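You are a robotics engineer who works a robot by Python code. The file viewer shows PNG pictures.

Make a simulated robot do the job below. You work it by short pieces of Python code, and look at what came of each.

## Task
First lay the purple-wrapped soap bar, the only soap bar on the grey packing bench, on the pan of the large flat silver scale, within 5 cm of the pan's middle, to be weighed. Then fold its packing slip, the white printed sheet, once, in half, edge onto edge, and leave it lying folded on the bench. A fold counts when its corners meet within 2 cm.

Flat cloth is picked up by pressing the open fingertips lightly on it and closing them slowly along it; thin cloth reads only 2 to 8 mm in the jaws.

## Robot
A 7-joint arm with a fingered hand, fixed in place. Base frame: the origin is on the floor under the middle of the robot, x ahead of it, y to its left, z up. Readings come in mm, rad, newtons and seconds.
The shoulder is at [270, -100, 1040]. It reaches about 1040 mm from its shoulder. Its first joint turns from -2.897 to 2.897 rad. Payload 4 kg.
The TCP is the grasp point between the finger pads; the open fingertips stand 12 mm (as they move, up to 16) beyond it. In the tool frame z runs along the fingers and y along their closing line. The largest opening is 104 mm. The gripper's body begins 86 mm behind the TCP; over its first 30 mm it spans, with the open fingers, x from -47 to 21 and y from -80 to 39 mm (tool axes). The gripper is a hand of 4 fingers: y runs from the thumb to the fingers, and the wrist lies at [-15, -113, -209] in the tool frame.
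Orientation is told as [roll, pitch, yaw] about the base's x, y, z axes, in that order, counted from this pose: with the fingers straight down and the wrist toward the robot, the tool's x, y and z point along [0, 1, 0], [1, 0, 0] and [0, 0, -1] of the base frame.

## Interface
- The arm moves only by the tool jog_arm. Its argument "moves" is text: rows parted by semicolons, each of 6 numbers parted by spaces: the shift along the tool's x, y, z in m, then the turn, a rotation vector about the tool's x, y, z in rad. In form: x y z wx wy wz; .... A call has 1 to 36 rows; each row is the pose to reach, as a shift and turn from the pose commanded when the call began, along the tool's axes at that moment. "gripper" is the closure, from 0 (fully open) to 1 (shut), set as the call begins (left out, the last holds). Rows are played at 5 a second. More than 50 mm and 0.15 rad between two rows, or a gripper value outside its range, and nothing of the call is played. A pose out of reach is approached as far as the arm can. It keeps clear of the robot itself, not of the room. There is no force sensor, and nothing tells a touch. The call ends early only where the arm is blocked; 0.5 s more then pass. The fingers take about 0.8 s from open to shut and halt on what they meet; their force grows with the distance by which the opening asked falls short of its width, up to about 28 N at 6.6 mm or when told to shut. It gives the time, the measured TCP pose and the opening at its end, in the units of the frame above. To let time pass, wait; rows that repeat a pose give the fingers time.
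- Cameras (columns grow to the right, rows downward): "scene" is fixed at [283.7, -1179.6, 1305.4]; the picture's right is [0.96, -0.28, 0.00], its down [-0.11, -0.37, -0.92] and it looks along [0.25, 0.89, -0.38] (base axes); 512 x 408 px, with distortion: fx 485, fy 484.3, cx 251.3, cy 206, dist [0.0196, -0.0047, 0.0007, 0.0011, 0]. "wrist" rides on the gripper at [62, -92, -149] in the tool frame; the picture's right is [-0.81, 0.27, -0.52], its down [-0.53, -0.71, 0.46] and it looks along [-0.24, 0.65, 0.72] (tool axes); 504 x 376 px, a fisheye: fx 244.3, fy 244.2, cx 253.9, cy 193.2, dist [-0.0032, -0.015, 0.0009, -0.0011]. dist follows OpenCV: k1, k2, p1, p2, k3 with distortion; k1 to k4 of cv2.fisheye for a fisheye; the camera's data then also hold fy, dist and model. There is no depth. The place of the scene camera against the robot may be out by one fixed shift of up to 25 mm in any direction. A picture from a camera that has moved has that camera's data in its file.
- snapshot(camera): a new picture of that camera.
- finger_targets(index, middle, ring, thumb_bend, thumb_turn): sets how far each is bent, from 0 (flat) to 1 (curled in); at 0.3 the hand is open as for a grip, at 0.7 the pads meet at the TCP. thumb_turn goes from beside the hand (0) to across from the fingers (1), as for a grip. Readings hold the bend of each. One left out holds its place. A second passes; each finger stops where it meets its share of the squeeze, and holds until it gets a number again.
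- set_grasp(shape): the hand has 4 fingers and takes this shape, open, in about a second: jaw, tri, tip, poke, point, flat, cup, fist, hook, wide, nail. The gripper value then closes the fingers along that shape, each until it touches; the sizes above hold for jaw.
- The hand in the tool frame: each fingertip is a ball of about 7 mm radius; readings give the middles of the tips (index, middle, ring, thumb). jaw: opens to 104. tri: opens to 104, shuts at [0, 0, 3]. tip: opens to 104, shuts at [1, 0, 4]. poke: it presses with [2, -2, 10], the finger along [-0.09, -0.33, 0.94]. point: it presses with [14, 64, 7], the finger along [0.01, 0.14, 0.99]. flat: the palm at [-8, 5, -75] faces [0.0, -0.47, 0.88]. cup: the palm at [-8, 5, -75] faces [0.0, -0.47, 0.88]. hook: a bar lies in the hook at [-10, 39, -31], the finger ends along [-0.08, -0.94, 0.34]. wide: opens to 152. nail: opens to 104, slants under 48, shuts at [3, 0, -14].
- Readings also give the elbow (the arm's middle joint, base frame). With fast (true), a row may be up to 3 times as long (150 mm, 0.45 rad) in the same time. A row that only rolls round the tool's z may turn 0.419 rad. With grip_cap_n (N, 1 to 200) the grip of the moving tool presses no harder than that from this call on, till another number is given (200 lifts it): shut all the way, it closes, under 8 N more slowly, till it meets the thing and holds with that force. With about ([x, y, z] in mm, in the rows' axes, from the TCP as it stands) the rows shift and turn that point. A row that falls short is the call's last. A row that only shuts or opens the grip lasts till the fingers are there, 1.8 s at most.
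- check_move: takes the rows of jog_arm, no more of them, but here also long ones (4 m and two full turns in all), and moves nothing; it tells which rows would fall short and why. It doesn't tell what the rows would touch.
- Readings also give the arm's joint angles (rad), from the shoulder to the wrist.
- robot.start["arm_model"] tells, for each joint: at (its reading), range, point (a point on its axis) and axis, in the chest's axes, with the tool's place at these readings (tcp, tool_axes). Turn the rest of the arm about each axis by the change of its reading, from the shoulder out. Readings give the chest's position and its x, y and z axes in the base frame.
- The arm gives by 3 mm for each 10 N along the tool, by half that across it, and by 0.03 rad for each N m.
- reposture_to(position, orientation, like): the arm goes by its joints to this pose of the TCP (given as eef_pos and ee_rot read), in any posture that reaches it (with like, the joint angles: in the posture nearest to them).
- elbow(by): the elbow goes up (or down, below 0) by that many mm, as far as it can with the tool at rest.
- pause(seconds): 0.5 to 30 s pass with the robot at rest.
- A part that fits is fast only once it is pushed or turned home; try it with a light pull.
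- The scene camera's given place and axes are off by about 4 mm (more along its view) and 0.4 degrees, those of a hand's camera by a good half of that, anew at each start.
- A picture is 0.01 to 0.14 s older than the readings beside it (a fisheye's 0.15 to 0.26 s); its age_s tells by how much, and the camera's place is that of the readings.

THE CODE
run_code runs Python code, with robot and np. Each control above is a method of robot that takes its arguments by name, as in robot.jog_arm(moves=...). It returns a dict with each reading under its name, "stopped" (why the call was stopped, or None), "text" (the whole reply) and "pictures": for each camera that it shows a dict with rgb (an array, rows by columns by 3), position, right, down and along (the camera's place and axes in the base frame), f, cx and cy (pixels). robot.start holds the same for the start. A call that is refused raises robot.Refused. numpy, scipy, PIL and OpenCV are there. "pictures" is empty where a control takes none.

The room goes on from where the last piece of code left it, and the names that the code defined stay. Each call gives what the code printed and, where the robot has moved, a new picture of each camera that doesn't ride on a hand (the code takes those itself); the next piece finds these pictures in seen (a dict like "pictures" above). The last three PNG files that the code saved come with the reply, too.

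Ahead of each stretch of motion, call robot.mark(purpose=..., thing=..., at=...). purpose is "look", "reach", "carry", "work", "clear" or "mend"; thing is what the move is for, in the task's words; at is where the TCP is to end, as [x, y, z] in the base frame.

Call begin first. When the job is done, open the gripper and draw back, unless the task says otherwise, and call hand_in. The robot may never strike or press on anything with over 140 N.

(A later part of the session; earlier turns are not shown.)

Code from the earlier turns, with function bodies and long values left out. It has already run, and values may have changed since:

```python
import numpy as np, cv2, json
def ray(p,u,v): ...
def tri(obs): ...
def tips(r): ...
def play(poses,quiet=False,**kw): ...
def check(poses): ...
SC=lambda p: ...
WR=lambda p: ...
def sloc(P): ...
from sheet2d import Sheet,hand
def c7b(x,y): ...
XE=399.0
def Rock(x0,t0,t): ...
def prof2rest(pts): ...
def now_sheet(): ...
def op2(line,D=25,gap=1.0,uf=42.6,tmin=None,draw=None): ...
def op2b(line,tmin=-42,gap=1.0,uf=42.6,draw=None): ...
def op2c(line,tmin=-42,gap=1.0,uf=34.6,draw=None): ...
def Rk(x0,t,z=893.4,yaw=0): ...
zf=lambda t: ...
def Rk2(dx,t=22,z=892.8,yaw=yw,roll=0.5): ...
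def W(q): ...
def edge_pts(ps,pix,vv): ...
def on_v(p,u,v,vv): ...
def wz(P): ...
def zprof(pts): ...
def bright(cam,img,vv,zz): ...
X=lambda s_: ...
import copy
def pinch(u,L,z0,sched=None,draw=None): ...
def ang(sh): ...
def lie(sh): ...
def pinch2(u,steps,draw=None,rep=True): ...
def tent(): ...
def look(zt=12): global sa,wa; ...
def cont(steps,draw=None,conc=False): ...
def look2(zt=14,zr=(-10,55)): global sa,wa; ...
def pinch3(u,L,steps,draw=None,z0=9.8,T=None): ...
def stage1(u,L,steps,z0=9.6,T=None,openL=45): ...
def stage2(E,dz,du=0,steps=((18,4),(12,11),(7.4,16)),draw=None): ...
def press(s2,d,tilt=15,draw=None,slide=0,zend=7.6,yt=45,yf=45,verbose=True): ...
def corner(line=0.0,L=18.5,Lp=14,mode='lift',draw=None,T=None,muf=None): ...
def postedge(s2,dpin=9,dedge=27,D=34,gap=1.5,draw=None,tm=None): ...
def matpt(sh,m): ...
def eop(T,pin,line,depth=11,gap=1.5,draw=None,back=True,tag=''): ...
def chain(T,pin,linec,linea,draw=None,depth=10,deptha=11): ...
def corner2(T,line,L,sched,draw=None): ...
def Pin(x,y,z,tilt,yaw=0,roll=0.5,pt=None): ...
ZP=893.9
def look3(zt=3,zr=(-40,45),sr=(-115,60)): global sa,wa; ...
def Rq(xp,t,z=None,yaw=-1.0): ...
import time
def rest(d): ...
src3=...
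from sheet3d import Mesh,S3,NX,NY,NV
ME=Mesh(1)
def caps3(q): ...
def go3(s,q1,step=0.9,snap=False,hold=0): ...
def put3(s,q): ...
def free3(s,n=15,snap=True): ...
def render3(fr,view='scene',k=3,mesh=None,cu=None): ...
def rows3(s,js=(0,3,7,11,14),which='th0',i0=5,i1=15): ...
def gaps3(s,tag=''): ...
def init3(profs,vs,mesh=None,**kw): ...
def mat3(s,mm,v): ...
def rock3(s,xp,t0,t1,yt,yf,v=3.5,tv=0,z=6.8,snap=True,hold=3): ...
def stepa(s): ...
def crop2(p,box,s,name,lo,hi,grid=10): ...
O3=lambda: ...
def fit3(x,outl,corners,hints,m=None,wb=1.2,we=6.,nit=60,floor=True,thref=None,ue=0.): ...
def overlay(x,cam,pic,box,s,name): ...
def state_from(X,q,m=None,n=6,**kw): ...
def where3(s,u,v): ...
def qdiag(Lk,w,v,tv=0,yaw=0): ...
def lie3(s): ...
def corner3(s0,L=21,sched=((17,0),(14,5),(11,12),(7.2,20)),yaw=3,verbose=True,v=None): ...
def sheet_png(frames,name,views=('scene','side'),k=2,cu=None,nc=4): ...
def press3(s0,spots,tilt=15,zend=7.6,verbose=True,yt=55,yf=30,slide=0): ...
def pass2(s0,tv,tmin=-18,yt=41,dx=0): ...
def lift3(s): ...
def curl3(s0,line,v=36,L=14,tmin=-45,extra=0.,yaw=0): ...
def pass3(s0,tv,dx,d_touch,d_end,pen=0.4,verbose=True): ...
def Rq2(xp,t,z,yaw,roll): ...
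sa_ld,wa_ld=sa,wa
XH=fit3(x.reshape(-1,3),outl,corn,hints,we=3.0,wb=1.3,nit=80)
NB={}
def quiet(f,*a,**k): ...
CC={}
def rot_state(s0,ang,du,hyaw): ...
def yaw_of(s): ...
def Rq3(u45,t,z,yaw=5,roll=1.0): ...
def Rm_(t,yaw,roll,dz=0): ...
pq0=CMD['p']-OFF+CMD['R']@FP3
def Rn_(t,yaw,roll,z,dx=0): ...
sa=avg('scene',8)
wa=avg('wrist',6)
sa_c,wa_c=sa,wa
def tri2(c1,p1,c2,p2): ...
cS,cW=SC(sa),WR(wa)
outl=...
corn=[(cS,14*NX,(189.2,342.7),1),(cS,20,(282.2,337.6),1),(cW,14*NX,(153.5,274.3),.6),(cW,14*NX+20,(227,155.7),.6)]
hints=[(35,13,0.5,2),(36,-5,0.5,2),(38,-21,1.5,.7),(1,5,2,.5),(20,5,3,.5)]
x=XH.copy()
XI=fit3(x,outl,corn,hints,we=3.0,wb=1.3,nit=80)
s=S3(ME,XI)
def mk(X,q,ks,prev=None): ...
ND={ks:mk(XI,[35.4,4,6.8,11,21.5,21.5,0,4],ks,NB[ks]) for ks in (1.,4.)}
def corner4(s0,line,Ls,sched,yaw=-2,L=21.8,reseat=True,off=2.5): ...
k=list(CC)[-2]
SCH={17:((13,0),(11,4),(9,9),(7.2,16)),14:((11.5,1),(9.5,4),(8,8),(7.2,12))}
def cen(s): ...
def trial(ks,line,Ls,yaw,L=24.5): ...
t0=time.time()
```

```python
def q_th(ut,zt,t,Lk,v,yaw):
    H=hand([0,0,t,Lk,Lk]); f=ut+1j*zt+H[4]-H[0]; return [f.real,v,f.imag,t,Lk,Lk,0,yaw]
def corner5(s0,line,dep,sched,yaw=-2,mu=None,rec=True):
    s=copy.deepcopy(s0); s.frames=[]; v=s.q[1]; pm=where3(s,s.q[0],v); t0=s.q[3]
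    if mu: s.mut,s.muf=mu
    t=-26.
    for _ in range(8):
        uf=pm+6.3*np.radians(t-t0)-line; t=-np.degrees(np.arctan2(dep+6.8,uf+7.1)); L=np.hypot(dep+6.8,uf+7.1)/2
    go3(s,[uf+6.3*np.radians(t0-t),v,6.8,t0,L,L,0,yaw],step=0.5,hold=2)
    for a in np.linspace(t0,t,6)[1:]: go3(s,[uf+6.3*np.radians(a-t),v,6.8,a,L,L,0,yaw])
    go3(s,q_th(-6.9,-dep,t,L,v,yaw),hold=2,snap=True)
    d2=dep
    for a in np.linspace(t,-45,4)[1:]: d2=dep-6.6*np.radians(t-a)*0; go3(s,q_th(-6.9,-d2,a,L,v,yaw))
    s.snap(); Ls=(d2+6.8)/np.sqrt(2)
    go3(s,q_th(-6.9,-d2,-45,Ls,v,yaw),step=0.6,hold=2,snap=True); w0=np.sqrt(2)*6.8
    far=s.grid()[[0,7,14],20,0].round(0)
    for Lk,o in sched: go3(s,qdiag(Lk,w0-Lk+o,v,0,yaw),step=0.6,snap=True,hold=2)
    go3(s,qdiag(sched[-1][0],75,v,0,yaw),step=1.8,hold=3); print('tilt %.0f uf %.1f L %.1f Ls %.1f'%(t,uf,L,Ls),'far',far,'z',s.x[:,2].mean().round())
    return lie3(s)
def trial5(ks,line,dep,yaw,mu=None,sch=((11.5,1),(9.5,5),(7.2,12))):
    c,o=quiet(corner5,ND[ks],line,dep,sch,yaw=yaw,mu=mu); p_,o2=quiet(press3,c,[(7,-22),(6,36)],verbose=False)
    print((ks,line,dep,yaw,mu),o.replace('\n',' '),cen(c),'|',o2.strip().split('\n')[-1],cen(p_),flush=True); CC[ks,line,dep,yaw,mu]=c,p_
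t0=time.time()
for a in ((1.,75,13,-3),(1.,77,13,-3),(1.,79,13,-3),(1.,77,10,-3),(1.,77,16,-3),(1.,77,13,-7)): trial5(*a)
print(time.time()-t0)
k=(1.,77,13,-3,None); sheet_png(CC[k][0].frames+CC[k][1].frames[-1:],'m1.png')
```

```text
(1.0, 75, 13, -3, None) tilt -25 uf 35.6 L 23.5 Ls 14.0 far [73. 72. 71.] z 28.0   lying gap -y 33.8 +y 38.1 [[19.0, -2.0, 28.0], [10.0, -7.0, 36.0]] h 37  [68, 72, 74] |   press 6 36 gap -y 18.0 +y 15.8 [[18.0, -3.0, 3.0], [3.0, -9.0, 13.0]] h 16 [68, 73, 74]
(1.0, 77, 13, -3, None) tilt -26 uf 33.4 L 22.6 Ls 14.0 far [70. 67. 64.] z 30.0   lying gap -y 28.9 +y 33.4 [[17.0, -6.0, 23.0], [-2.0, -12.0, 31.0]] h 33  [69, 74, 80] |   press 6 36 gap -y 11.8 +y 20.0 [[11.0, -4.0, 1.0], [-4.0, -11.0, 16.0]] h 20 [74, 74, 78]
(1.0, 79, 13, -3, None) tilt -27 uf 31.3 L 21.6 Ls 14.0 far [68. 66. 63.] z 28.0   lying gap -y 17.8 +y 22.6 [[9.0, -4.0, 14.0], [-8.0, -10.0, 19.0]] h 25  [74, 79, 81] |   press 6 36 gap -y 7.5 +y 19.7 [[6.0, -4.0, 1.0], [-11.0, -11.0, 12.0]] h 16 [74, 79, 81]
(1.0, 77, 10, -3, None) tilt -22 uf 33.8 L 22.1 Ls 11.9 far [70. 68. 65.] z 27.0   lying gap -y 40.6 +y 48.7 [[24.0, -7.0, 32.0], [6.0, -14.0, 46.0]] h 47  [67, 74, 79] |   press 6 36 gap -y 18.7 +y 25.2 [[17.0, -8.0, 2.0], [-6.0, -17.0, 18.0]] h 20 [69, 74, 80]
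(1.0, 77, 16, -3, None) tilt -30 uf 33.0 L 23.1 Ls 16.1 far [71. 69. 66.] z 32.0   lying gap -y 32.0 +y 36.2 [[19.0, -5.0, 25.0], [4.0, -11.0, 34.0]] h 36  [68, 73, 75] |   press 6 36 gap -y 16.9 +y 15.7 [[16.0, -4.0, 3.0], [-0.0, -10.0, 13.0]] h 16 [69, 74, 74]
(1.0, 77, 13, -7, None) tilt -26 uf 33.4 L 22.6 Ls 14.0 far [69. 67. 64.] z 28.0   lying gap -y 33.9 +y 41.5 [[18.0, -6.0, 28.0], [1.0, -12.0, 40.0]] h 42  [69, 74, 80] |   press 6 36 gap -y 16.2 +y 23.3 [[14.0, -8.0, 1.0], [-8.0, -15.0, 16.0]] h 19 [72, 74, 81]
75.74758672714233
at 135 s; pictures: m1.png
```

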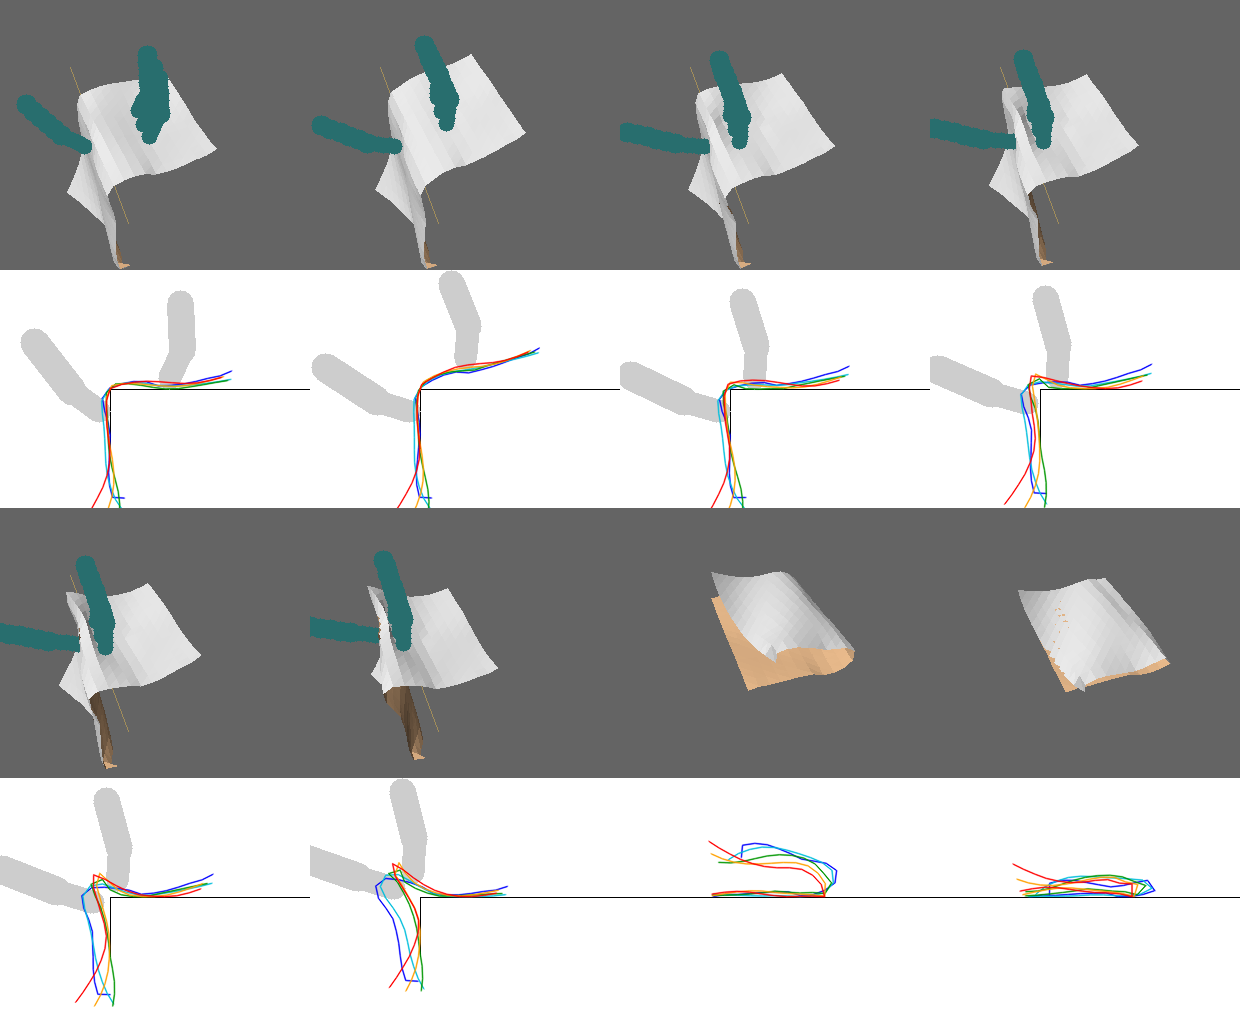

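```python
def corner6(s0,L,sched,yaw=-2,mu=None,tf=-45):
    s=copy.deepcopy(s0); s.frames=[]; v=s.q[1]; t0=s.q[3]
    if mu: s.mut,s.muf=mu
    uf=2*L*np.cos(np.radians(tf))-7
    go3(s,[uf+6.3*np.radians(t0-tf),v,6.8,t0,L,L,0,yaw],step=0.5,hold=2)
    for a in np.linspace(t0,tf,7)[1:]: go3(s,[uf+6.3*np.radians(a-tf),v,6.8,a,L,L,0,yaw])
    s.settle(2); s.snap(); w0=np.sqrt(2)*6.8; far=s.grid()[[0,7,14],20,0].round(0)
    for Lk,o in sched: go3(s,qdiag(Lk,w0-Lk+o,v,0,yaw),step=0.6,snap=True,hold=2)
    go3(s,qdiag(sched[-1][0],75,v,0,yaw),step=1.8,hold=3); print('far',far,'z',s.x[:,2].mean().round())
    return lie3(s)
SA=((17,0),(14,5),(11,12),(7.2,20)); SB=((19,3),(14,4),(11,10),(7.2,20))
def trial6(ks,L,yaw,sch='A',mu=None,tf=-45):
    c,o=quiet(corner6,ND[ks],L,{'A':SA,'B':SB}[sch],yaw=yaw,mu=mu,tf=tf); p_,o2=quiet(press3,c,[(7,-22),(6,36)],verbose=False)
    print((ks,L,yaw,sch,mu,tf),o.replace('\n',' '),cen(c),'|',o2.strip().split('\n')[-1],cen(p_),flush=True); CC[ks,L,yaw,sch,mu,tf]=c,p_
t0=time.time()
for a in ((1.,22,-2),(1.,24,-2),(1.,22,-7),(1.,24,-7),(1.,20,-7),(1.,22,-12)): trial6(*a)
print(time.time()-t0)
k=(1.,22,-7,'A',None,-45); sheet_png(CC[k][0].frames+CC[k][1].frames[-1:],'m1.png')
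```

```text
(1.0, 22, -2, 'A', None, -45) far [67. 64. 60.] z 36.0   lying gap -y 27.5 +y 34.2 [[11.0, -4.0, 25.0], [-3.0, -9.0, 33.0]] h 35  [73, 77, 80] |   press 6 36 gap -y 8.3 +y 20.3 [[7.0, -5.0, 1.0], [-10.0, -12.0, 13.0]] h 16 [74, 77, 81]
(1.0, 24, -2, 'A', None, -45) far [70. 67. 63.] z 40.0   lying gap -y 39.4 +y 46.7 [[19.0, -3.0, 35.0], [7.0, -9.0, 45.0]] h 47  [69, 72, 78] |   press 6 36 gap -y 14.1 +y 17.0 [[14.0, -4.0, 1.0], [-2.0, -10.0, 14.0]] h 18 [72, 74, 74]
(1.0, 22, -7, 'A', None, -45) far [65. 65. 63.] z 36.0   lying gap -y 26.7 +y 33.5 [[11.0, -4.0, 24.0], [-3.0, -9.0, 32.0]] h 34  [73, 77, 80] |   press 6 36 gap -y 8.3 +y 20.2 [[7.0, -5.0, 1.0], [-10.0, -12.0, 13.0]] h 16 [74, 77, 81]
(1.0, 24, -7, 'A', None, -45) far [68. 67. 65.] z 40.0   lying gap -y 43.3 +y 51.7 [[21.0, -3.0, 38.0], [11.0, -9.0, 50.0]] h 52  [69, 71, 76] |   press 6 36 gap -y 16.6 +y 16.5 [[16.0, -4.0, 1.0], [-1.0, -10.0, 13.0]] h 17 [69, 74, 74]
(1.0, 20, -7, 'A', None, -45) far [62. 61. 59.] z 36.0   lying gap -y 16.1 +y 28.7 [[8.0, -6.0, 13.0], [-13.0, -14.0, 22.0]] h 25  [74, 80, 83] |   press 6 36 gap -y 7.1 +y 22.2 [[5.0, -5.0, 0.0], [-14.0, -13.0, 12.0]] h 18 [75, 80, 81]
(1.0, 22, -12, 'A', None, -45) far [63. 65. 65.] z 36.0   lying gap -y 26.0 +y 32.7 [[11.0, -4.0, 23.0], [-4.0, -10.0, 31.0]] h 33  [73, 77, 80] |   press 6 36 gap -y 8.6 +y 20.2 [[7.0, -5.0, 1.0], [-10.0, -12.0, 13.0]] h 17 [74, 77, 81]
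88.59652972221375
at 135 s; pictures: m1.png
```

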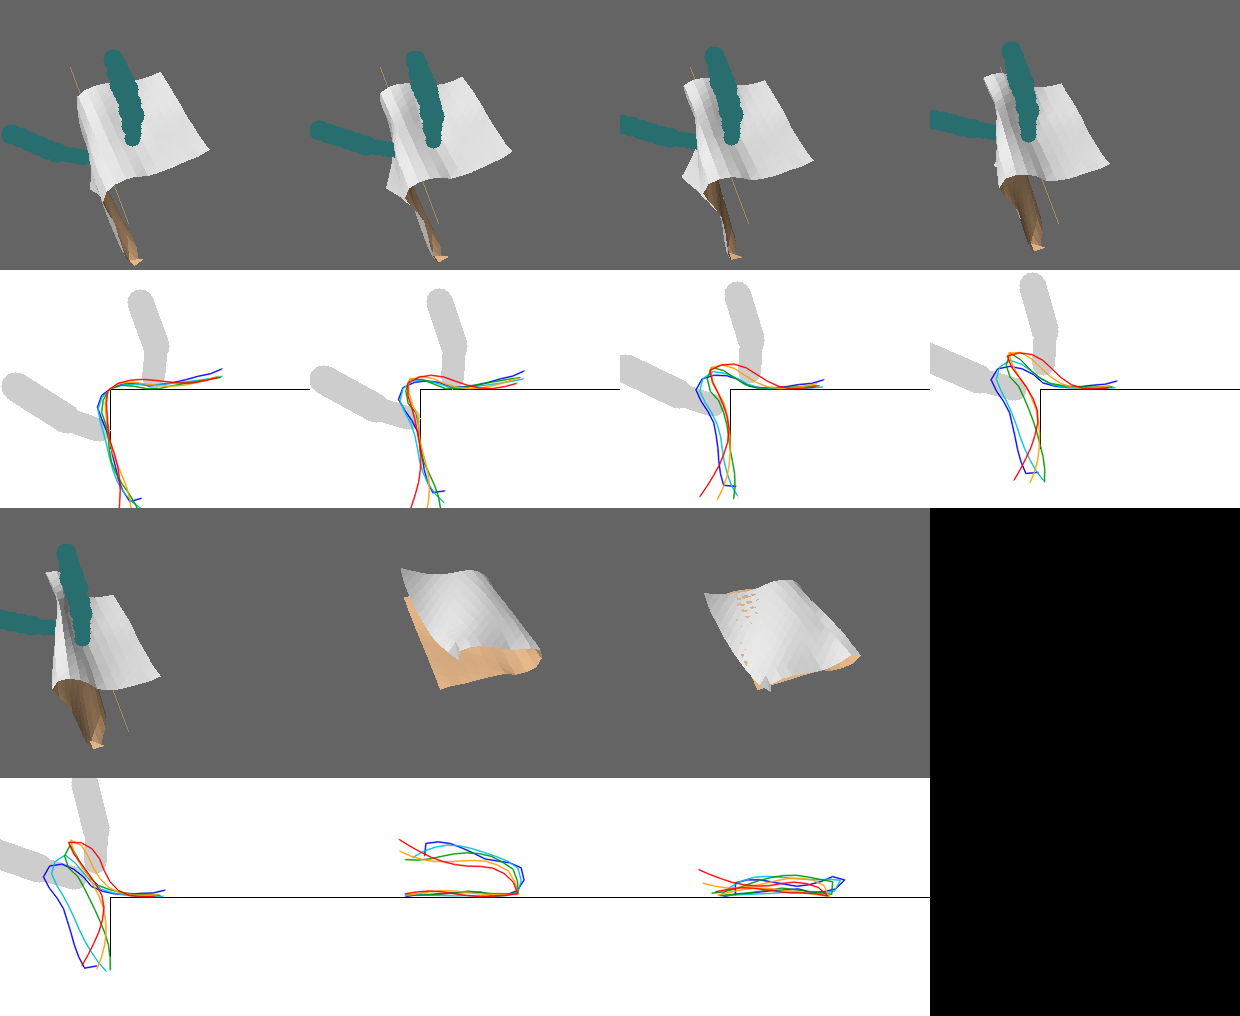

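```python
old=src3[src3.index("        if s.bench:"):src3.index("        if len(c1):\n            P=np")]
new='''        for sgn in (1,-1):
            u=x[:,0]-s.ue; z=x[:,2] if sgn>0 else -30-x[:,2]; z0=0 if sgn>0 else -30
            if sgn<0 and s.ue<-500: continue
            n=np.zeros((NV,3)); top=(u>=-z); n[top,2]=1; n[~top,0]=-1
            c=(u<0)&(z>0); d=np.hypot(u,z)+1e-9; n[c]=np.c_[u/d,0*u,z/d][c]
            g=n[:,0]*u+n[:,2]*z-s.rt; n[:,2]*=sgn; d0=n[:,0]*s.ue+n[:,2]*z0+s.rt; k=np.where((g<3.5)&(z>-15))[0]
            add(k[:,None],np.ones((len(k),1)),n[k],d0[k],s.mut)
            a=np.c_[u,z][m.E[:,0]]; e=np.c_[u,z][m.E[:,1]]-a; l2=(e*e).sum(1)+1e-9; t=-(a*e).sum(1)/l2
            nn=np.c_[-e[:,1],e[:,0]]/np.sqrt(l2)[:,None]; nn*=np.sign(nn[:,1]-nn[:,0])[:,None]; g=(nn*a).sum(1)-s.rt
            k=np.where((t>0)&(t<1)&(l2>4)&(nn[:,0]<=0)&(nn[:,1]>=0)&(g<2.5)&(g>-4))[0]
            add(m.E[k],np.c_[1-t[k],t[k]],np.c_[nn[k,0],0*k,sgn*nn[k,1]],nn[k,0]*s.ue+sgn*nn[k,1]*z0+s.rt,s.mut)
'''
src3b=src3.replace(old,new); ns={}; exec(src3b,ns); S3.contacts=ns['S3'].contacts
def flip3(s):
    s=copy.deepcopy(s); s.frames=[]; s.x=s.x*[1,-1,-1]; s.x[:,2]+=0.6-s.x[:,2].min(); s.v*=0; s.settle(40); s.snap(); gaps3(s,'flipped'); return s
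fr=[]
for k in ((1.,22,-7,'A',None,-45),(1.,24,-2,'A',None,-45),(1.,77,13,-3,None)):
    gaps3(CC[k][1],'as is'); f=flip3(CC[k][1]); fr+=f.frames
    for D_ in (0.5,2):
        s=copy.deepcopy(CC[k][1]); s.w=s.w/D_; s.settle(30); gaps3(s,'  stiffness x%.1f'%D_)
sheet_png(fr,'m1.png')
```

```text
as is gap -y 8.3 +y 20.2 [[7.0, -5.0, 1.0], [-10.0, -12.0, 13.0]] h 16
flipped gap -y 9.5 +y 18.4 [[6.0, 5.0, -5.0], [-11.0, 11.0, -10.0]] h 18
  stiffness x0.5 gap -y 8.3 +y 20.2 [[7.0, -5.0, 0.0], [-10.0, -12.0, 13.0]] h 16
  stiffness x2.0 gap -y 8.7 +y 20.3 [[7.0, -5.0, 2.0], [-10.0, -11.0, 13.0]] h 16
as is gap -y 14.1 +y 17.0 [[14.0, -4.0, 1.0], [-2.0, -10.0, 14.0]] h 18
flipped gap -y 15.5 +y 13.0 [[13.0, 4.0, -7.0], [-4.0, 8.0, -9.0]] h 21
  stiffness x0.5 gap -y 13.9 +y 17.2 [[13.0, -4.0, 1.0], [-2.0, -10.0, 14.0]] h 17
  stiffness x2.0 gap -y 14.3 +y 16.9 [[14.0, -4.0, 2.0], [-2.0, -10.0, 14.0]] h 19
as is gap -y 11.8 +y 20.0 [[11.0, -4.0, 1.0], [-4.0, -11.0, 16.0]] h 20
flipped gap -y 13.8 +y 15.8 [[10.0, 4.0, -8.0], [-6.0, 10.0, -11.0]] h 21
  stiffness x0.5 gap -y 11.7 +y 19.7 [[11.0, -4.0, 1.0], [-4.0, -11.0, 16.0]] h 19
  stiffness x2.0 gap -y 12.7 +y 19.7 [[12.0, -4.0, 4.0], [-3.0, -12.0, 16.0]] h 25
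at 135 s; pictures: m1.png
```

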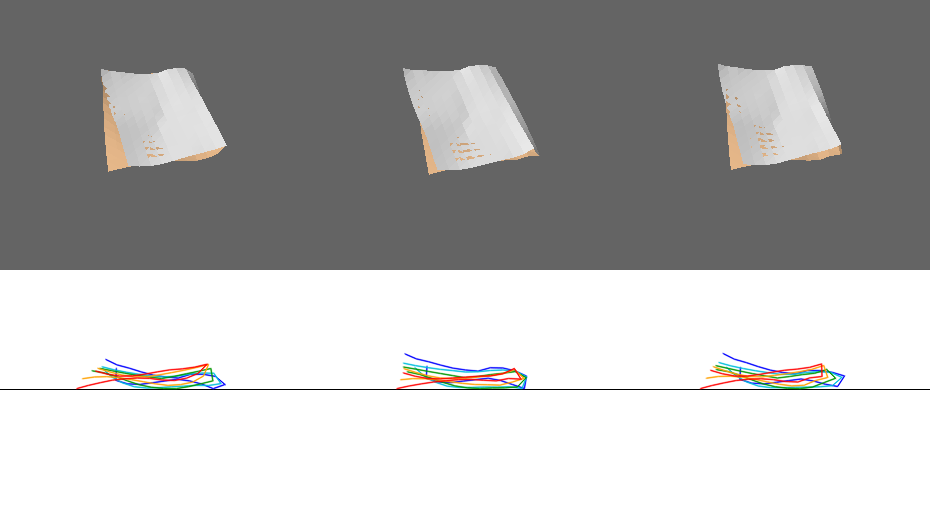

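```python
def corner7(s0,L,sched,yaw=-2,mu=None,zp=6.2,hold=None):
    s=copy.deepcopy(s0); s.frames=[]; v=s.q[1]; t0=s.q[3]; w0=np.sqrt(2)*(zp+0.15)
    if mu: s.mut,s.muf=mu
    q=s.q.copy(); q[2]=zp; go3(s,q,step=0.3,hold=2)
    if hold is None: tf=-45; uf=2*L*np.cos(np.radians(tf))-zp-0.4
    else:
        line,dep=hold; pm=where3(s,s.q[0],v); tf=-26.
        for _ in range(8): uf=pm+6.3*np.radians(tf-t0)-line; tf=-np.degrees(np.arctan2(dep+zp,uf+zp+.4)); L=np.hypot(dep+zp,uf+zp+.4)/2
    go3(s,[uf+6.3*np.radians(t0-tf),v,zp,t0,L,L,0,yaw],step=0.4,hold=2)
    for a in np.linspace(t0,tf,7)[1:]: go3(s,[uf+6.3*np.radians(a-tf),v,zp,a,L,L,0,yaw])
    s.settle(2); s.snap(); far0=s.grid()[[0,14],20,0].round(0)
    if hold is not None:
        for a in np.linspace(tf,-45,4)[1:]: go3(s,q_th(-zp-.3,-dep,a,L,v,yaw))
        go3(s,q_th(-zp-.3,-dep,-45,(dep+zp)/np.sqrt(2),v,yaw),step=0.6,hold=2,snap=True)
    far=s.grid()[[0,14],20,0].round(0)
    for Lk,o in sched: go3(s,qdiag(Lk,w0-Lk+o,v,0,yaw),step=0.6,snap=True,hold=2)
    go3(s,qdiag(sched[-1][0],75,v,0,yaw),step=1.8,hold=3); print('far',far0,far,'z',s.x[:,2].mean().round())
    return lie3(s)
SCS={'A':((17,0),(14,5),(11,12),(7.0,20)),'H':((11.5,1),(9.5,5),(7.0,12)),'H2':((12.5,0),(10.5,5),(7.0,14))}
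def trial7(ks,L,yaw,sch='A',mu=None,hold=None):
    c,o=quiet(corner7,ND[ks],L,SCS[sch],yaw=yaw,mu=mu,hold=hold); p_,o2=quiet(press3,c,[(7,-22),(6,36)],verbose=False)
    print((ks,L,yaw,sch,mu,hold),o.replace('\n',' '),cen(c),'|',o2.strip().split('\n')[-1],cen(p_),flush=True); CC[ks,L,yaw,sch,mu,hold]=c,p_
t0=time.time()
for a in ((1.,22,-3),(1.,24,-3),(1.,24,-8),(1.,24,-3,'A',(.35,.9)),(1.,0,-3,'H2',None,(78,16)),(1.,0,-8,'H2',None,(78,16)),(1.,0,-3,'H2',(.35,.9),(78,16))): trial7(*a)
print(time.time()-t0)
```

```text
(1.0, 22, -3, 'A', None, None) far [63. 64.] [63. 64.] z 37.0   lying gap -y 9.3 +y 17.7 [[6.0, -3.0, 7.0], [-9.0, -8.0, 13.0]] h 19  [76, 80, 81] |   press 6 36 gap -y 3.7 +y 18.7 [[2.0, -3.0, 1.0], [-11.0, -9.0, 13.0]] h 16 [76, 80, 81]
(1.0, 24, -3, 'A', None, None) far [66. 66.] [66. 66.] z 39.0   lying gap -y 24.5 +y 30.1 [[12.0, -4.0, 21.0], [-2.0, -10.0, 28.0]] h 30  [72, 75, 80] |   press 6 36 gap -y 7.7 +y 18.5 [[7.0, -2.0, 0.0], [-5.0, -9.0, 16.0]] h 19 [74, 75, 78]
(1.0, 24, -8, 'A', None, None) far [65. 68.] [65. 68.] z 39.0   lying gap -y 26.4 +y 32.3 [[13.0, -4.0, 23.0], [-2.0, -9.0, 31.0]] h 33  [72, 75, 80] |   press 6 36 gap -y 8.4 +y 18.2 [[8.0, -2.0, 0.0], [-5.0, -9.0, 15.0]] h 19 [74, 74, 78]
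(1.0, 24, -3, 'A', (0.35, 0.9), None) far [63. 68.] [63. 68.] z 40.0   lying gap -y 18.8 +y 27.1 [[9.0, -2.0, 16.0], [-3.0, -8.0, 26.0]] h 28  [73, 76, 79] |   press 6 36 gap -y 6.5 +y 19.2 [[5.0, -4.0, 0.0], [-9.0, -10.0, 13.0]] h 17 [74, 77, 81]
(1.0, 0, -3, 'H2', None, (78, 16)) far [68. 67.] [68. 66.] z 33.0   lying gap -y 23.0 +y 27.3 [[15.0, -5.0, 16.0], [-3.0, -12.0, 24.0]] h 26  [70, 74, 79] |   press 6 36 gap -y 9.4 +y 18.0 [[9.0, -2.0, 1.0], [-1.0, -8.0, 16.0]] h 20 [74, 74, 75]
(1.0, 0, -8, 'H2', None, (78, 16)) far [65. 69.] [66. 67.] z 34.0   lying gap -y 22.2 +y 26.0 [[14.0, -5.0, 16.0], [-5.0, -11.0, 23.0]] h 27  [71, 75, 80] |   press 6 36 gap -y 9.7 +y 18.7 [[9.0, -3.0, 0.0], [-4.0, -10.0, 15.0]] h 20 [74, 74, 77]
(1.0, 0, -3, 'H2', (0.35, 0.9), (78, 16)) far [66. 70.] [65. 67.] z 34.0   lying gap -y 15.7 +y 21.7 [[12.0, -4.0, 10.0], [-4.0, -10.0, 19.0]] h 21  [73, 75, 79] |   press 6 36 gap -y 8.3 +y 18.3 [[8.0, -2.0, 0.0], [-4.0, -9.0, 16.0]] h 20 [74, 74, 77]
105.41685485839844
at 135 s; pictures: none, as the robot has not moved
```

```python
def postY(s0,over,v=36,L=14,yaw=0,zp=7.2,tmin=-45):
    s=copy.deepcopy(s0); s.frames=[]; G=s.grid(); tip=G[14,20].copy(); s.x[:,0]-=tip[0]+over; s.x[:,1]-=tip[1]-52.5
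    d=2*L*np.cos(np.radians(tmin))-zp-0.3; xp=d+6.3*np.radians(22-tmin)
    put3(s,[xp+6.3*np.radians(25-22),v,35,25,L,L,0,0]); go3(s,[s.q[0],v,zp,25,L,L,0,0],hold=2); s.ue=0; s.settle(4)
    for t in np.linspace(25,tmin,7)[1:]: go3(s,[xp+6.3*np.radians(t-22),v,zp,t,L,L,0,0])
    s.settle(3); s.snap()
    for t in np.linspace(tmin,25,7)[1:]: go3(s,[xp+6.3*np.radians(t-22),v,zp,t,L,L,0,0],step=1.3)
    s.snap(); q=s.q.copy(); q[0]+=over+15; go3(s,q,snap=True); lift3(s); gaps3(s,'postY %d'%over); return s
fr=[]
for k,ov in (((1.,24,-3,'A',None,None),32),((1.,24,-3,'A',None,None),22),((1.,22,-3,'A',None,None),25)):
    gaps3(CC[k][1],'before'); y_=postY(CC[k][1],ov); fr+=y_.frames
sheet_png(fr[:8],'m1.png')
```

```text
before gap -y 7.7 +y 18.5 [[7.0, -2.0, 0.0], [-5.0, -9.0, 16.0]] h 19
postY 32 gap -y 9.0 +y 18.5 [[8.0, 1.0, 4.0], [-3.0, -3.0, 18.0]] h 19
before gap -y 7.7 +y 18.5 [[7.0, -2.0, 0.0], [-5.0, -9.0, 16.0]] h 19
postY 22 gap -y 8.7 +y 12.0 [[8.0, 0.0, 3.0], [-6.0, -4.0, 10.0]] h 16
before gap -y 3.7 +y 18.7 [[2.0, -3.0, 1.0], [-11.0, -9.0, 13.0]] h 16
postY 25 gap -y 4.3 +y 21.0 [[3.0, -3.0, 2.0], [-16.0, -7.0, 12.0]] h 17
at 135 s; pictures: m1.png
```

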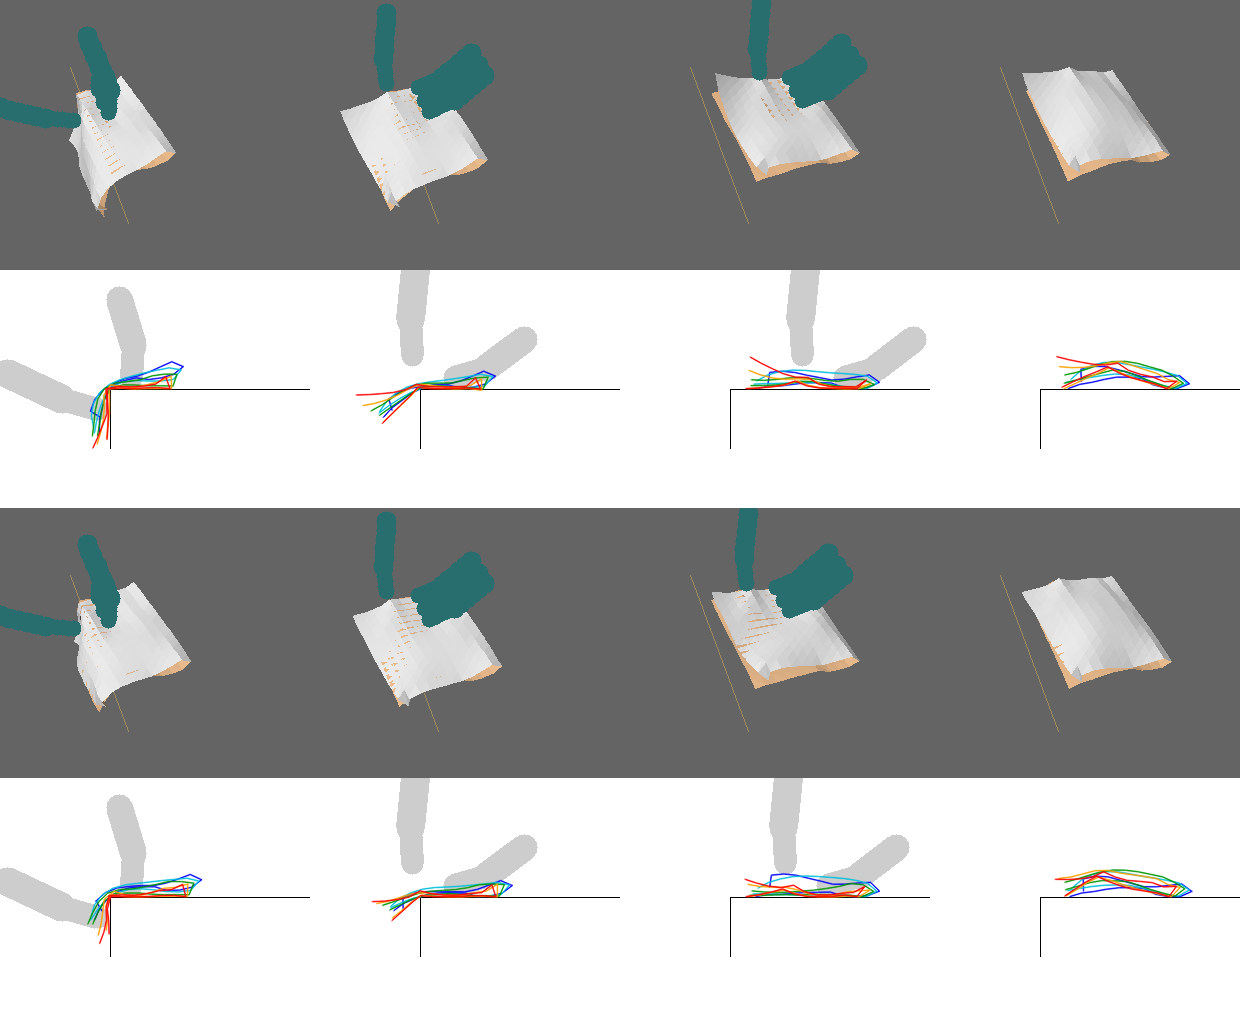

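```python
def wipe_low(s0,line,tv=33,uend=6,yaw=-1,zp=6.2,mu=None,rr=6.7):
    s=copy.deepcopy(s0); s.frames=[]; v=s.q[1]; pm=where3(s,s.q[0],v); t0=s.q[3]; yf=21.5
    if mu: s.mut,s.muf=mu
    q=s.q.copy(); q[2]=zp; go3(s,q,step=0.3,hold=2)
    def cfg(ut,zt):
        t=-30.
        for _ in range(6): uf=pm+6.3*np.radians(t-t0)-line; t=-np.degrees(np.arctan2(zp-zt,uf-ut))
        return [uf,v,zp,t,np.hypot(zp-zt,uf-ut)-yf,yf,tv,yaw]
    a=cfg(-rr,-14); go3(s,[pm-line+6.3*np.radians(20-t0),v,zp,20,a[4],yf,0,yaw],step=0.5); go3(s,[s.q[0],v,zp,20,a[4],yf,tv,yaw],step=2)
    for t in np.linspace(20,a[3],6)[1:]: go3(s,[pm-line+6.3*np.radians(t-t0),v,zp,t,a[4],yf,tv,yaw])
    pts=[(-rr,-20),(-rr,-25)]+[(-rr*np.cos(b),-30-rr*np.sin(b)) for b in np.radians([0,22,45,68,90])]+[(uend,-30-rr)]
    for p in pts: go3(s,cfg(*p),step=0.6)
    s.settle(2); s.snap(); print('end cfg',np.round(s.q,1),s.F.round(1))
    q=s.q.copy(); q[4]+=25; go3(s,q,step=1.5)
    for t in np.linspace(q[3],11,6)[1:]: go3(s,[pm-line+6.3*np.radians(t-t0),v,zp,t,q[4],yf,tv,yaw],step=2.5)
    go3(s,[s.q[0],v,zp,11,q[4],yf,0,yaw],step=3); go3(s,[s.q[0],v,6.8,11,21.5,yf,0,yaw],step=2); s.settle(10); s.snap()
    print('far',s.grid()[[0,14],20].round(0).tolist(),'near',s.grid()[[0,7,14],0].round(0).tolist()); rows3(s,i0=2,i1=12,js=(0,7,11,14)); return s
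print('near',ND[1.].grid()[[0,7,14],0].round(0).tolist()); rows3(ND[1.],i0=2,i1=12,js=(0,7,11,14))
t0=time.time(); fr=[]
for key in ((76,33,6),(70,33,6)):
    w_=wipe_low(ND[1.],*key); ND[key]=w_; fr+=w_.frames; trial7(key,24,-3); fr+=CC[key,24,-3,'A',None,None][1].frames[-1:]; fr+=flip3(CC[key,24,-3,'A',None,None][1]).frames
print(time.time()-t0); sheet_png(fr,'m1.png')
```

```text
near [[-11.0, -52.0, -61.0], [-16.0, -3.0, -65.0], [-35.0, 46.0, -61.0]]
   m      15   22   30   37   44   52   59   67   74   81   89
 v -52   -15  -12   -2   -1   16    4   -8  -38  -28   -3  -11  sum(52..96) -102
 v  +0     6    0   -5   -7   -7  -10  -19  -41  -11    1   -2  sum(52..96) -85
 v +30     8    7    4    1   -4  -12  -21  -30  -20   -9   -1  sum(52..96) -92
 v +52     2    7    5    7    5   -7  -21  -19  -21  -26    6  sum(52..96) -87
end cfg [ 30.7   4.    6.2 -60.1  28.   21.5  33.   -1. ] [1.1 0.  0.9 0.  0.  0.  3.  0. ]
far [[74.0, -49.0, 7.0], [67.0, 55.0, 8.0]] near [[-3.0, -52.0, -60.0], [-6.0, -2.0, -65.0], [-25.0, 46.0, -64.0]]
   m      15   22   30   37   44   52   59   67   74   81   89
 v -52   -15  -13   -3   -2   16    3   -9  -40  -29   -3  -10  sum(52..96) -107
 v  +0     6    0   -6   -8   -9  -11  -18  -42  -12   -1   -2  sum(52..96) -90
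 v +30     8    7    5    2   -7  -21  -19  -24  -19  -18    2  sum(52..96) -98
 v +52     2    7    6   10    8  -34  -11   -7  -23  -36    9  sum(52..96) -99
((76, 33, 6), 24, -3, 'A', None, None) far [69. 62.] [69. 62.] z 40.0   lying gap -y 34.7 +y 42.9 [[16.0, -3.0, 31.0], [4.0, -8.0, 42.0]] h 44  [70, 73, 78] |   press 6 36 gap -y 11.4 +y 16.7 [[11.0, -1.0, 1.0], [-1.0, -8.0, 15.0]] h 19 [73, 74, 74]
flipped gap -y 13.2 +y 12.9 [[10.0, 2.0, -8.0], [-3.0, 6.0, -11.0]] h 22
end cfg [ 37.4   4.    6.2 -53.8  31.6  21.5  33.   -1. ] [1.  0.  0.8 0.  0.  0.  5.  0. ]
far [[78.0, -50.0, 9.0], [74.0, 54.0, 7.0]] near [[2.0, -53.0, -57.0], [1.0, -3.0, -63.0], [-15.0, 47.0, -65.0]]
   m      15   22   30   37   44   52   59   67   74   81   89
 v -52   -16  -14   -4   -3   15    1  -12  -44  -26   -2   -9  sum(52..96) -109
 v  +0     5   -2   -8  -10   -9  -11  -19  -43  -13    2   -2  sum(52..96) -88
 v +30     8    7    4   -8  -16   -9  -17  -27  -29   -5    1  sum(52..96) -86
 v +52     2    7    6   16  -33    5  -15  -14  -35  -22    9  sum(52..96) -70
((70, 33, 6), 24, -3, 'A', None, None) far [67. 64.] [67. 64.] z 39.0   lying gap -y 25.1 +y 27.7 [[13.0, -3.0, 21.0], [-2.0, -8.0, 26.0]] h 31  [72, 75, 78] |   press 6 36 gap -y 8.9 +y 14.7 [[9.0, -2.0, 1.0], [-4.0, -7.0, 12.0]] h 19 [74, 74, 75]
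flipped gap -y 10.1 +y 13.0 [[7.0, 2.0, -7.0], [-5.0, 6.0, -10.0]] h 21
48.66399526596069
at 135 s; pictures: m1.png
```

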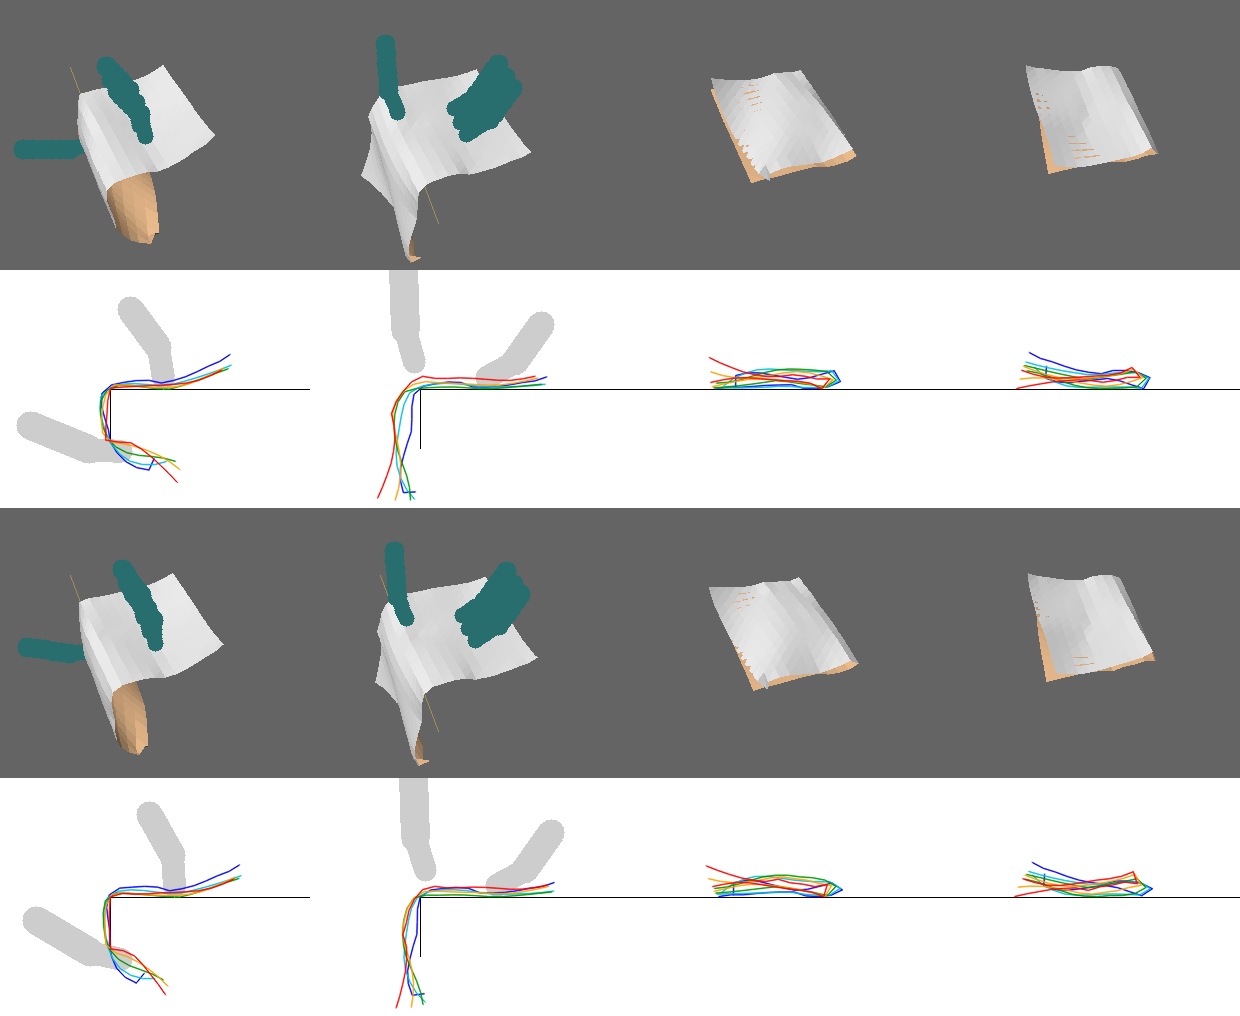

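```python
t0=time.time(); fr=[]
for k in ((1.,22,-3,'A',None,None),(1.,24,-3,'A',None,None),(1.,24,-3,'A',(.35,.9),None),(1.,0,-3,'H2',None,(78,16)),(1.,24,-7,'A',None,-45)):
    print(k); f=flip3(CC[k][0]); p_=press3(f,[(7,25),(6,-25)],verbose=False,tilt=5,yt=8,yf=8); print(cen(p_)); fr+=f.frames+p_.frames[-1:]
print(time.time()-t0); sheet_png(fr[:8],'m1.png')
```

```text
(1.0, 22, -3, 'A', None, None)
flipped gap -y 12.7 +y 17.5 [[5.0, 4.0, -11.0], [-9.0, 9.0, -12.0]] h 24
  press 7 25 gap -y 10.9 +y 15.9 [[5.0, 5.0, -8.0], [-11.0, 9.0, -8.0]] h 22
  press 6 -25 gap -y 7.7 +y 16.7 [[5.0, 4.0, -5.0], [-11.0, 8.0, -10.0]] h 19
[74, 78, 81]
(1.0, 24, -3, 'A', None, None)
flipped gap -y 30.1 +y 31.6 [[5.0, 6.0, -29.0], [-10.0, 11.0, -28.0]] h 43
  press 7 25 gap -y 18.3 +y 15.0 [[12.0, 7.0, -12.0], [-6.0, 11.0, -8.0]] h 26
  press 6 -25 gap -y 11.0 +y 15.4 [[7.0, 3.0, -8.0], [-5.0, 7.0, -13.0]] h 22
[74, 74, 77]
(1.0, 24, -3, 'A', (0.35, 0.9), None)
flipped gap -y 24.0 +y 28.1 [[5.0, 4.0, -23.0], [-8.0, 9.0, -25.0]] h 37
  press 7 25 gap -y 16.0 +y 13.8 [[10.0, 5.0, -12.0], [-6.0, 9.0, -9.0]] h 25
  press 6 -25 gap -y 10.8 +y 14.8 [[6.0, 2.0, -9.0], [-5.0, 6.0, -13.0]] h 22
[74, 74, 76]
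(1.0, 0, -3, 'H2', None, (78, 16))
flipped gap -y 27.3 +y 26.8 [[12.0, 7.0, -24.0], [-7.0, 13.0, -23.0]] h 36
  press 7 25 gap -y 21.2 +y 14.6 [[16.0, 7.0, -12.0], [-4.0, 12.0, -7.0]] h 25
  press 6 -25 gap -y 15.1 +y 16.8 [[11.0, 3.0, -10.0], [-3.0, 8.0, -14.0]] h 22
[73, 74, 75]
(1.0, 24, -7, 'A', None, -45)
flipped gap -y 49.8 +y 53.6 [[-7.0, 7.0, -49.0], [-19.0, 13.0, -49.0]] h 62
  press 7 25 gap -y 21.8 +y 15.9 [[16.0, 9.0, -13.0], [-6.0, 13.0, -7.0]] h 26
  press 6 -25 gap -y 15.3 +y 17.5 [[11.0, 4.0, -10.0], [-4.0, 9.0, -14.0]] h 23
[73, 74, 77]
37.03978395462036
at 135 s; pictures: m1.png
```

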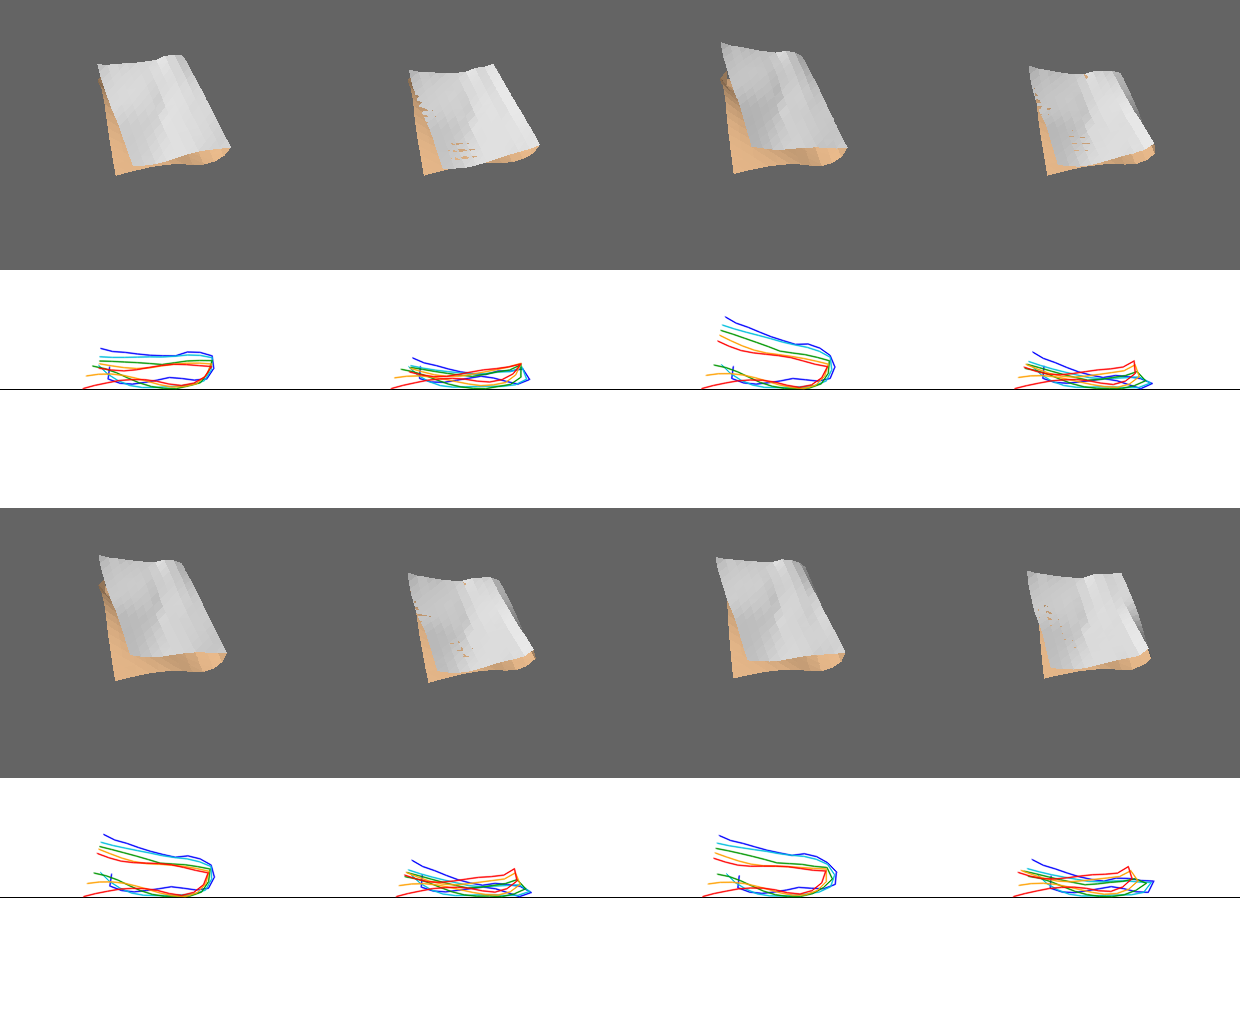

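```python
FP3=np.array([-2.2,23.3,3.9]); Y3=pq0[1]
def Rq3(u45,t,z,yaw=-2,roll=0.0): return Pin(XE+u45+7*np.radians(t+45),Y3,z,t,yaw,roll,pt=FP3)
U45=26.4
ps=[Rq3(u_,t,z_,y_,ro) for u_,t,z_,y_,ro in ((27.5,11,ZP-0.1,2.5,.5),(27,10,ZP-0.2,0,.5),(U45,7,ZP-0.3,-2,.4),(U45,2,ZP-0.5,-2,.3),(U45,-4,ZP-0.7,-2,.2),(U45,-10,ZP-0.9,-2,0),(U45,-16,ZP-1,-2,0),(U45,-22,ZP-1,-2,0),(U45,-28,ZP-1,-2,0),(U45,-34,ZP-1,-2,0),(U45,-39,ZP-1,-2,0),(U45,-43,ZP-1,-2,0),(U45,-45,ZP-1,-2,0))]
check(ps)
robot.mark(purpose="work", thing="packing slip", at=list(map(float,ps[-1][0])))
r=play(ps,gripper=0.685); print(r['fingertips'],r['shape']); print([sloc(t) for t in tips(r)])
look3(zr=(-70,30),sr=(-100,60)); crop2(wa,(110,130,340,376),4,'w2.png',10,200)
```

```text
every row is in reach
fingertips at the last pose, as now bent (base frame): [[425.0, -618.0, 890.0], [425.0, -635.0, 890.0], [421.0, -651.0, 893.0], [393.0, -623.0, 860.0]]
{'t': 138.3, 'eef_pos': [406.6, -623.6, 879.6], 'ee_rot': [0.001, -0.788, -0.031], 'width': 32.4, 'bend': [0.57, 0.56, 0.57, 0.58, 1.0], 'stopped': None}
 tips [[426.7, -618.4, 893.8], [426.2, -635.0, 894.6], [422.7, -651.3, 896.3], [391.8, -622.4, 860.1]] 
 q [2.089, 0.946, 0.457, 1.855, 1.164, 1.204, -2.648] cmd [ 407.9 -624.5  876.5]
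[[5.8, 24.1, 4.1], [-10.8, 24.7, 3.6], [-27.2, 23.8, 0.2], [0.7, -24.3, 3.2]] jaw
[array([-27.7,  11.7,   3.8]), array([-27.2,  -4.9,   4.6]), array([-23.7, -21.2,   6.3]), array([  7.2,   7.7, -29.9])]
at 138 s; pictures: scene, c2.png, c1.png, w2.png
```

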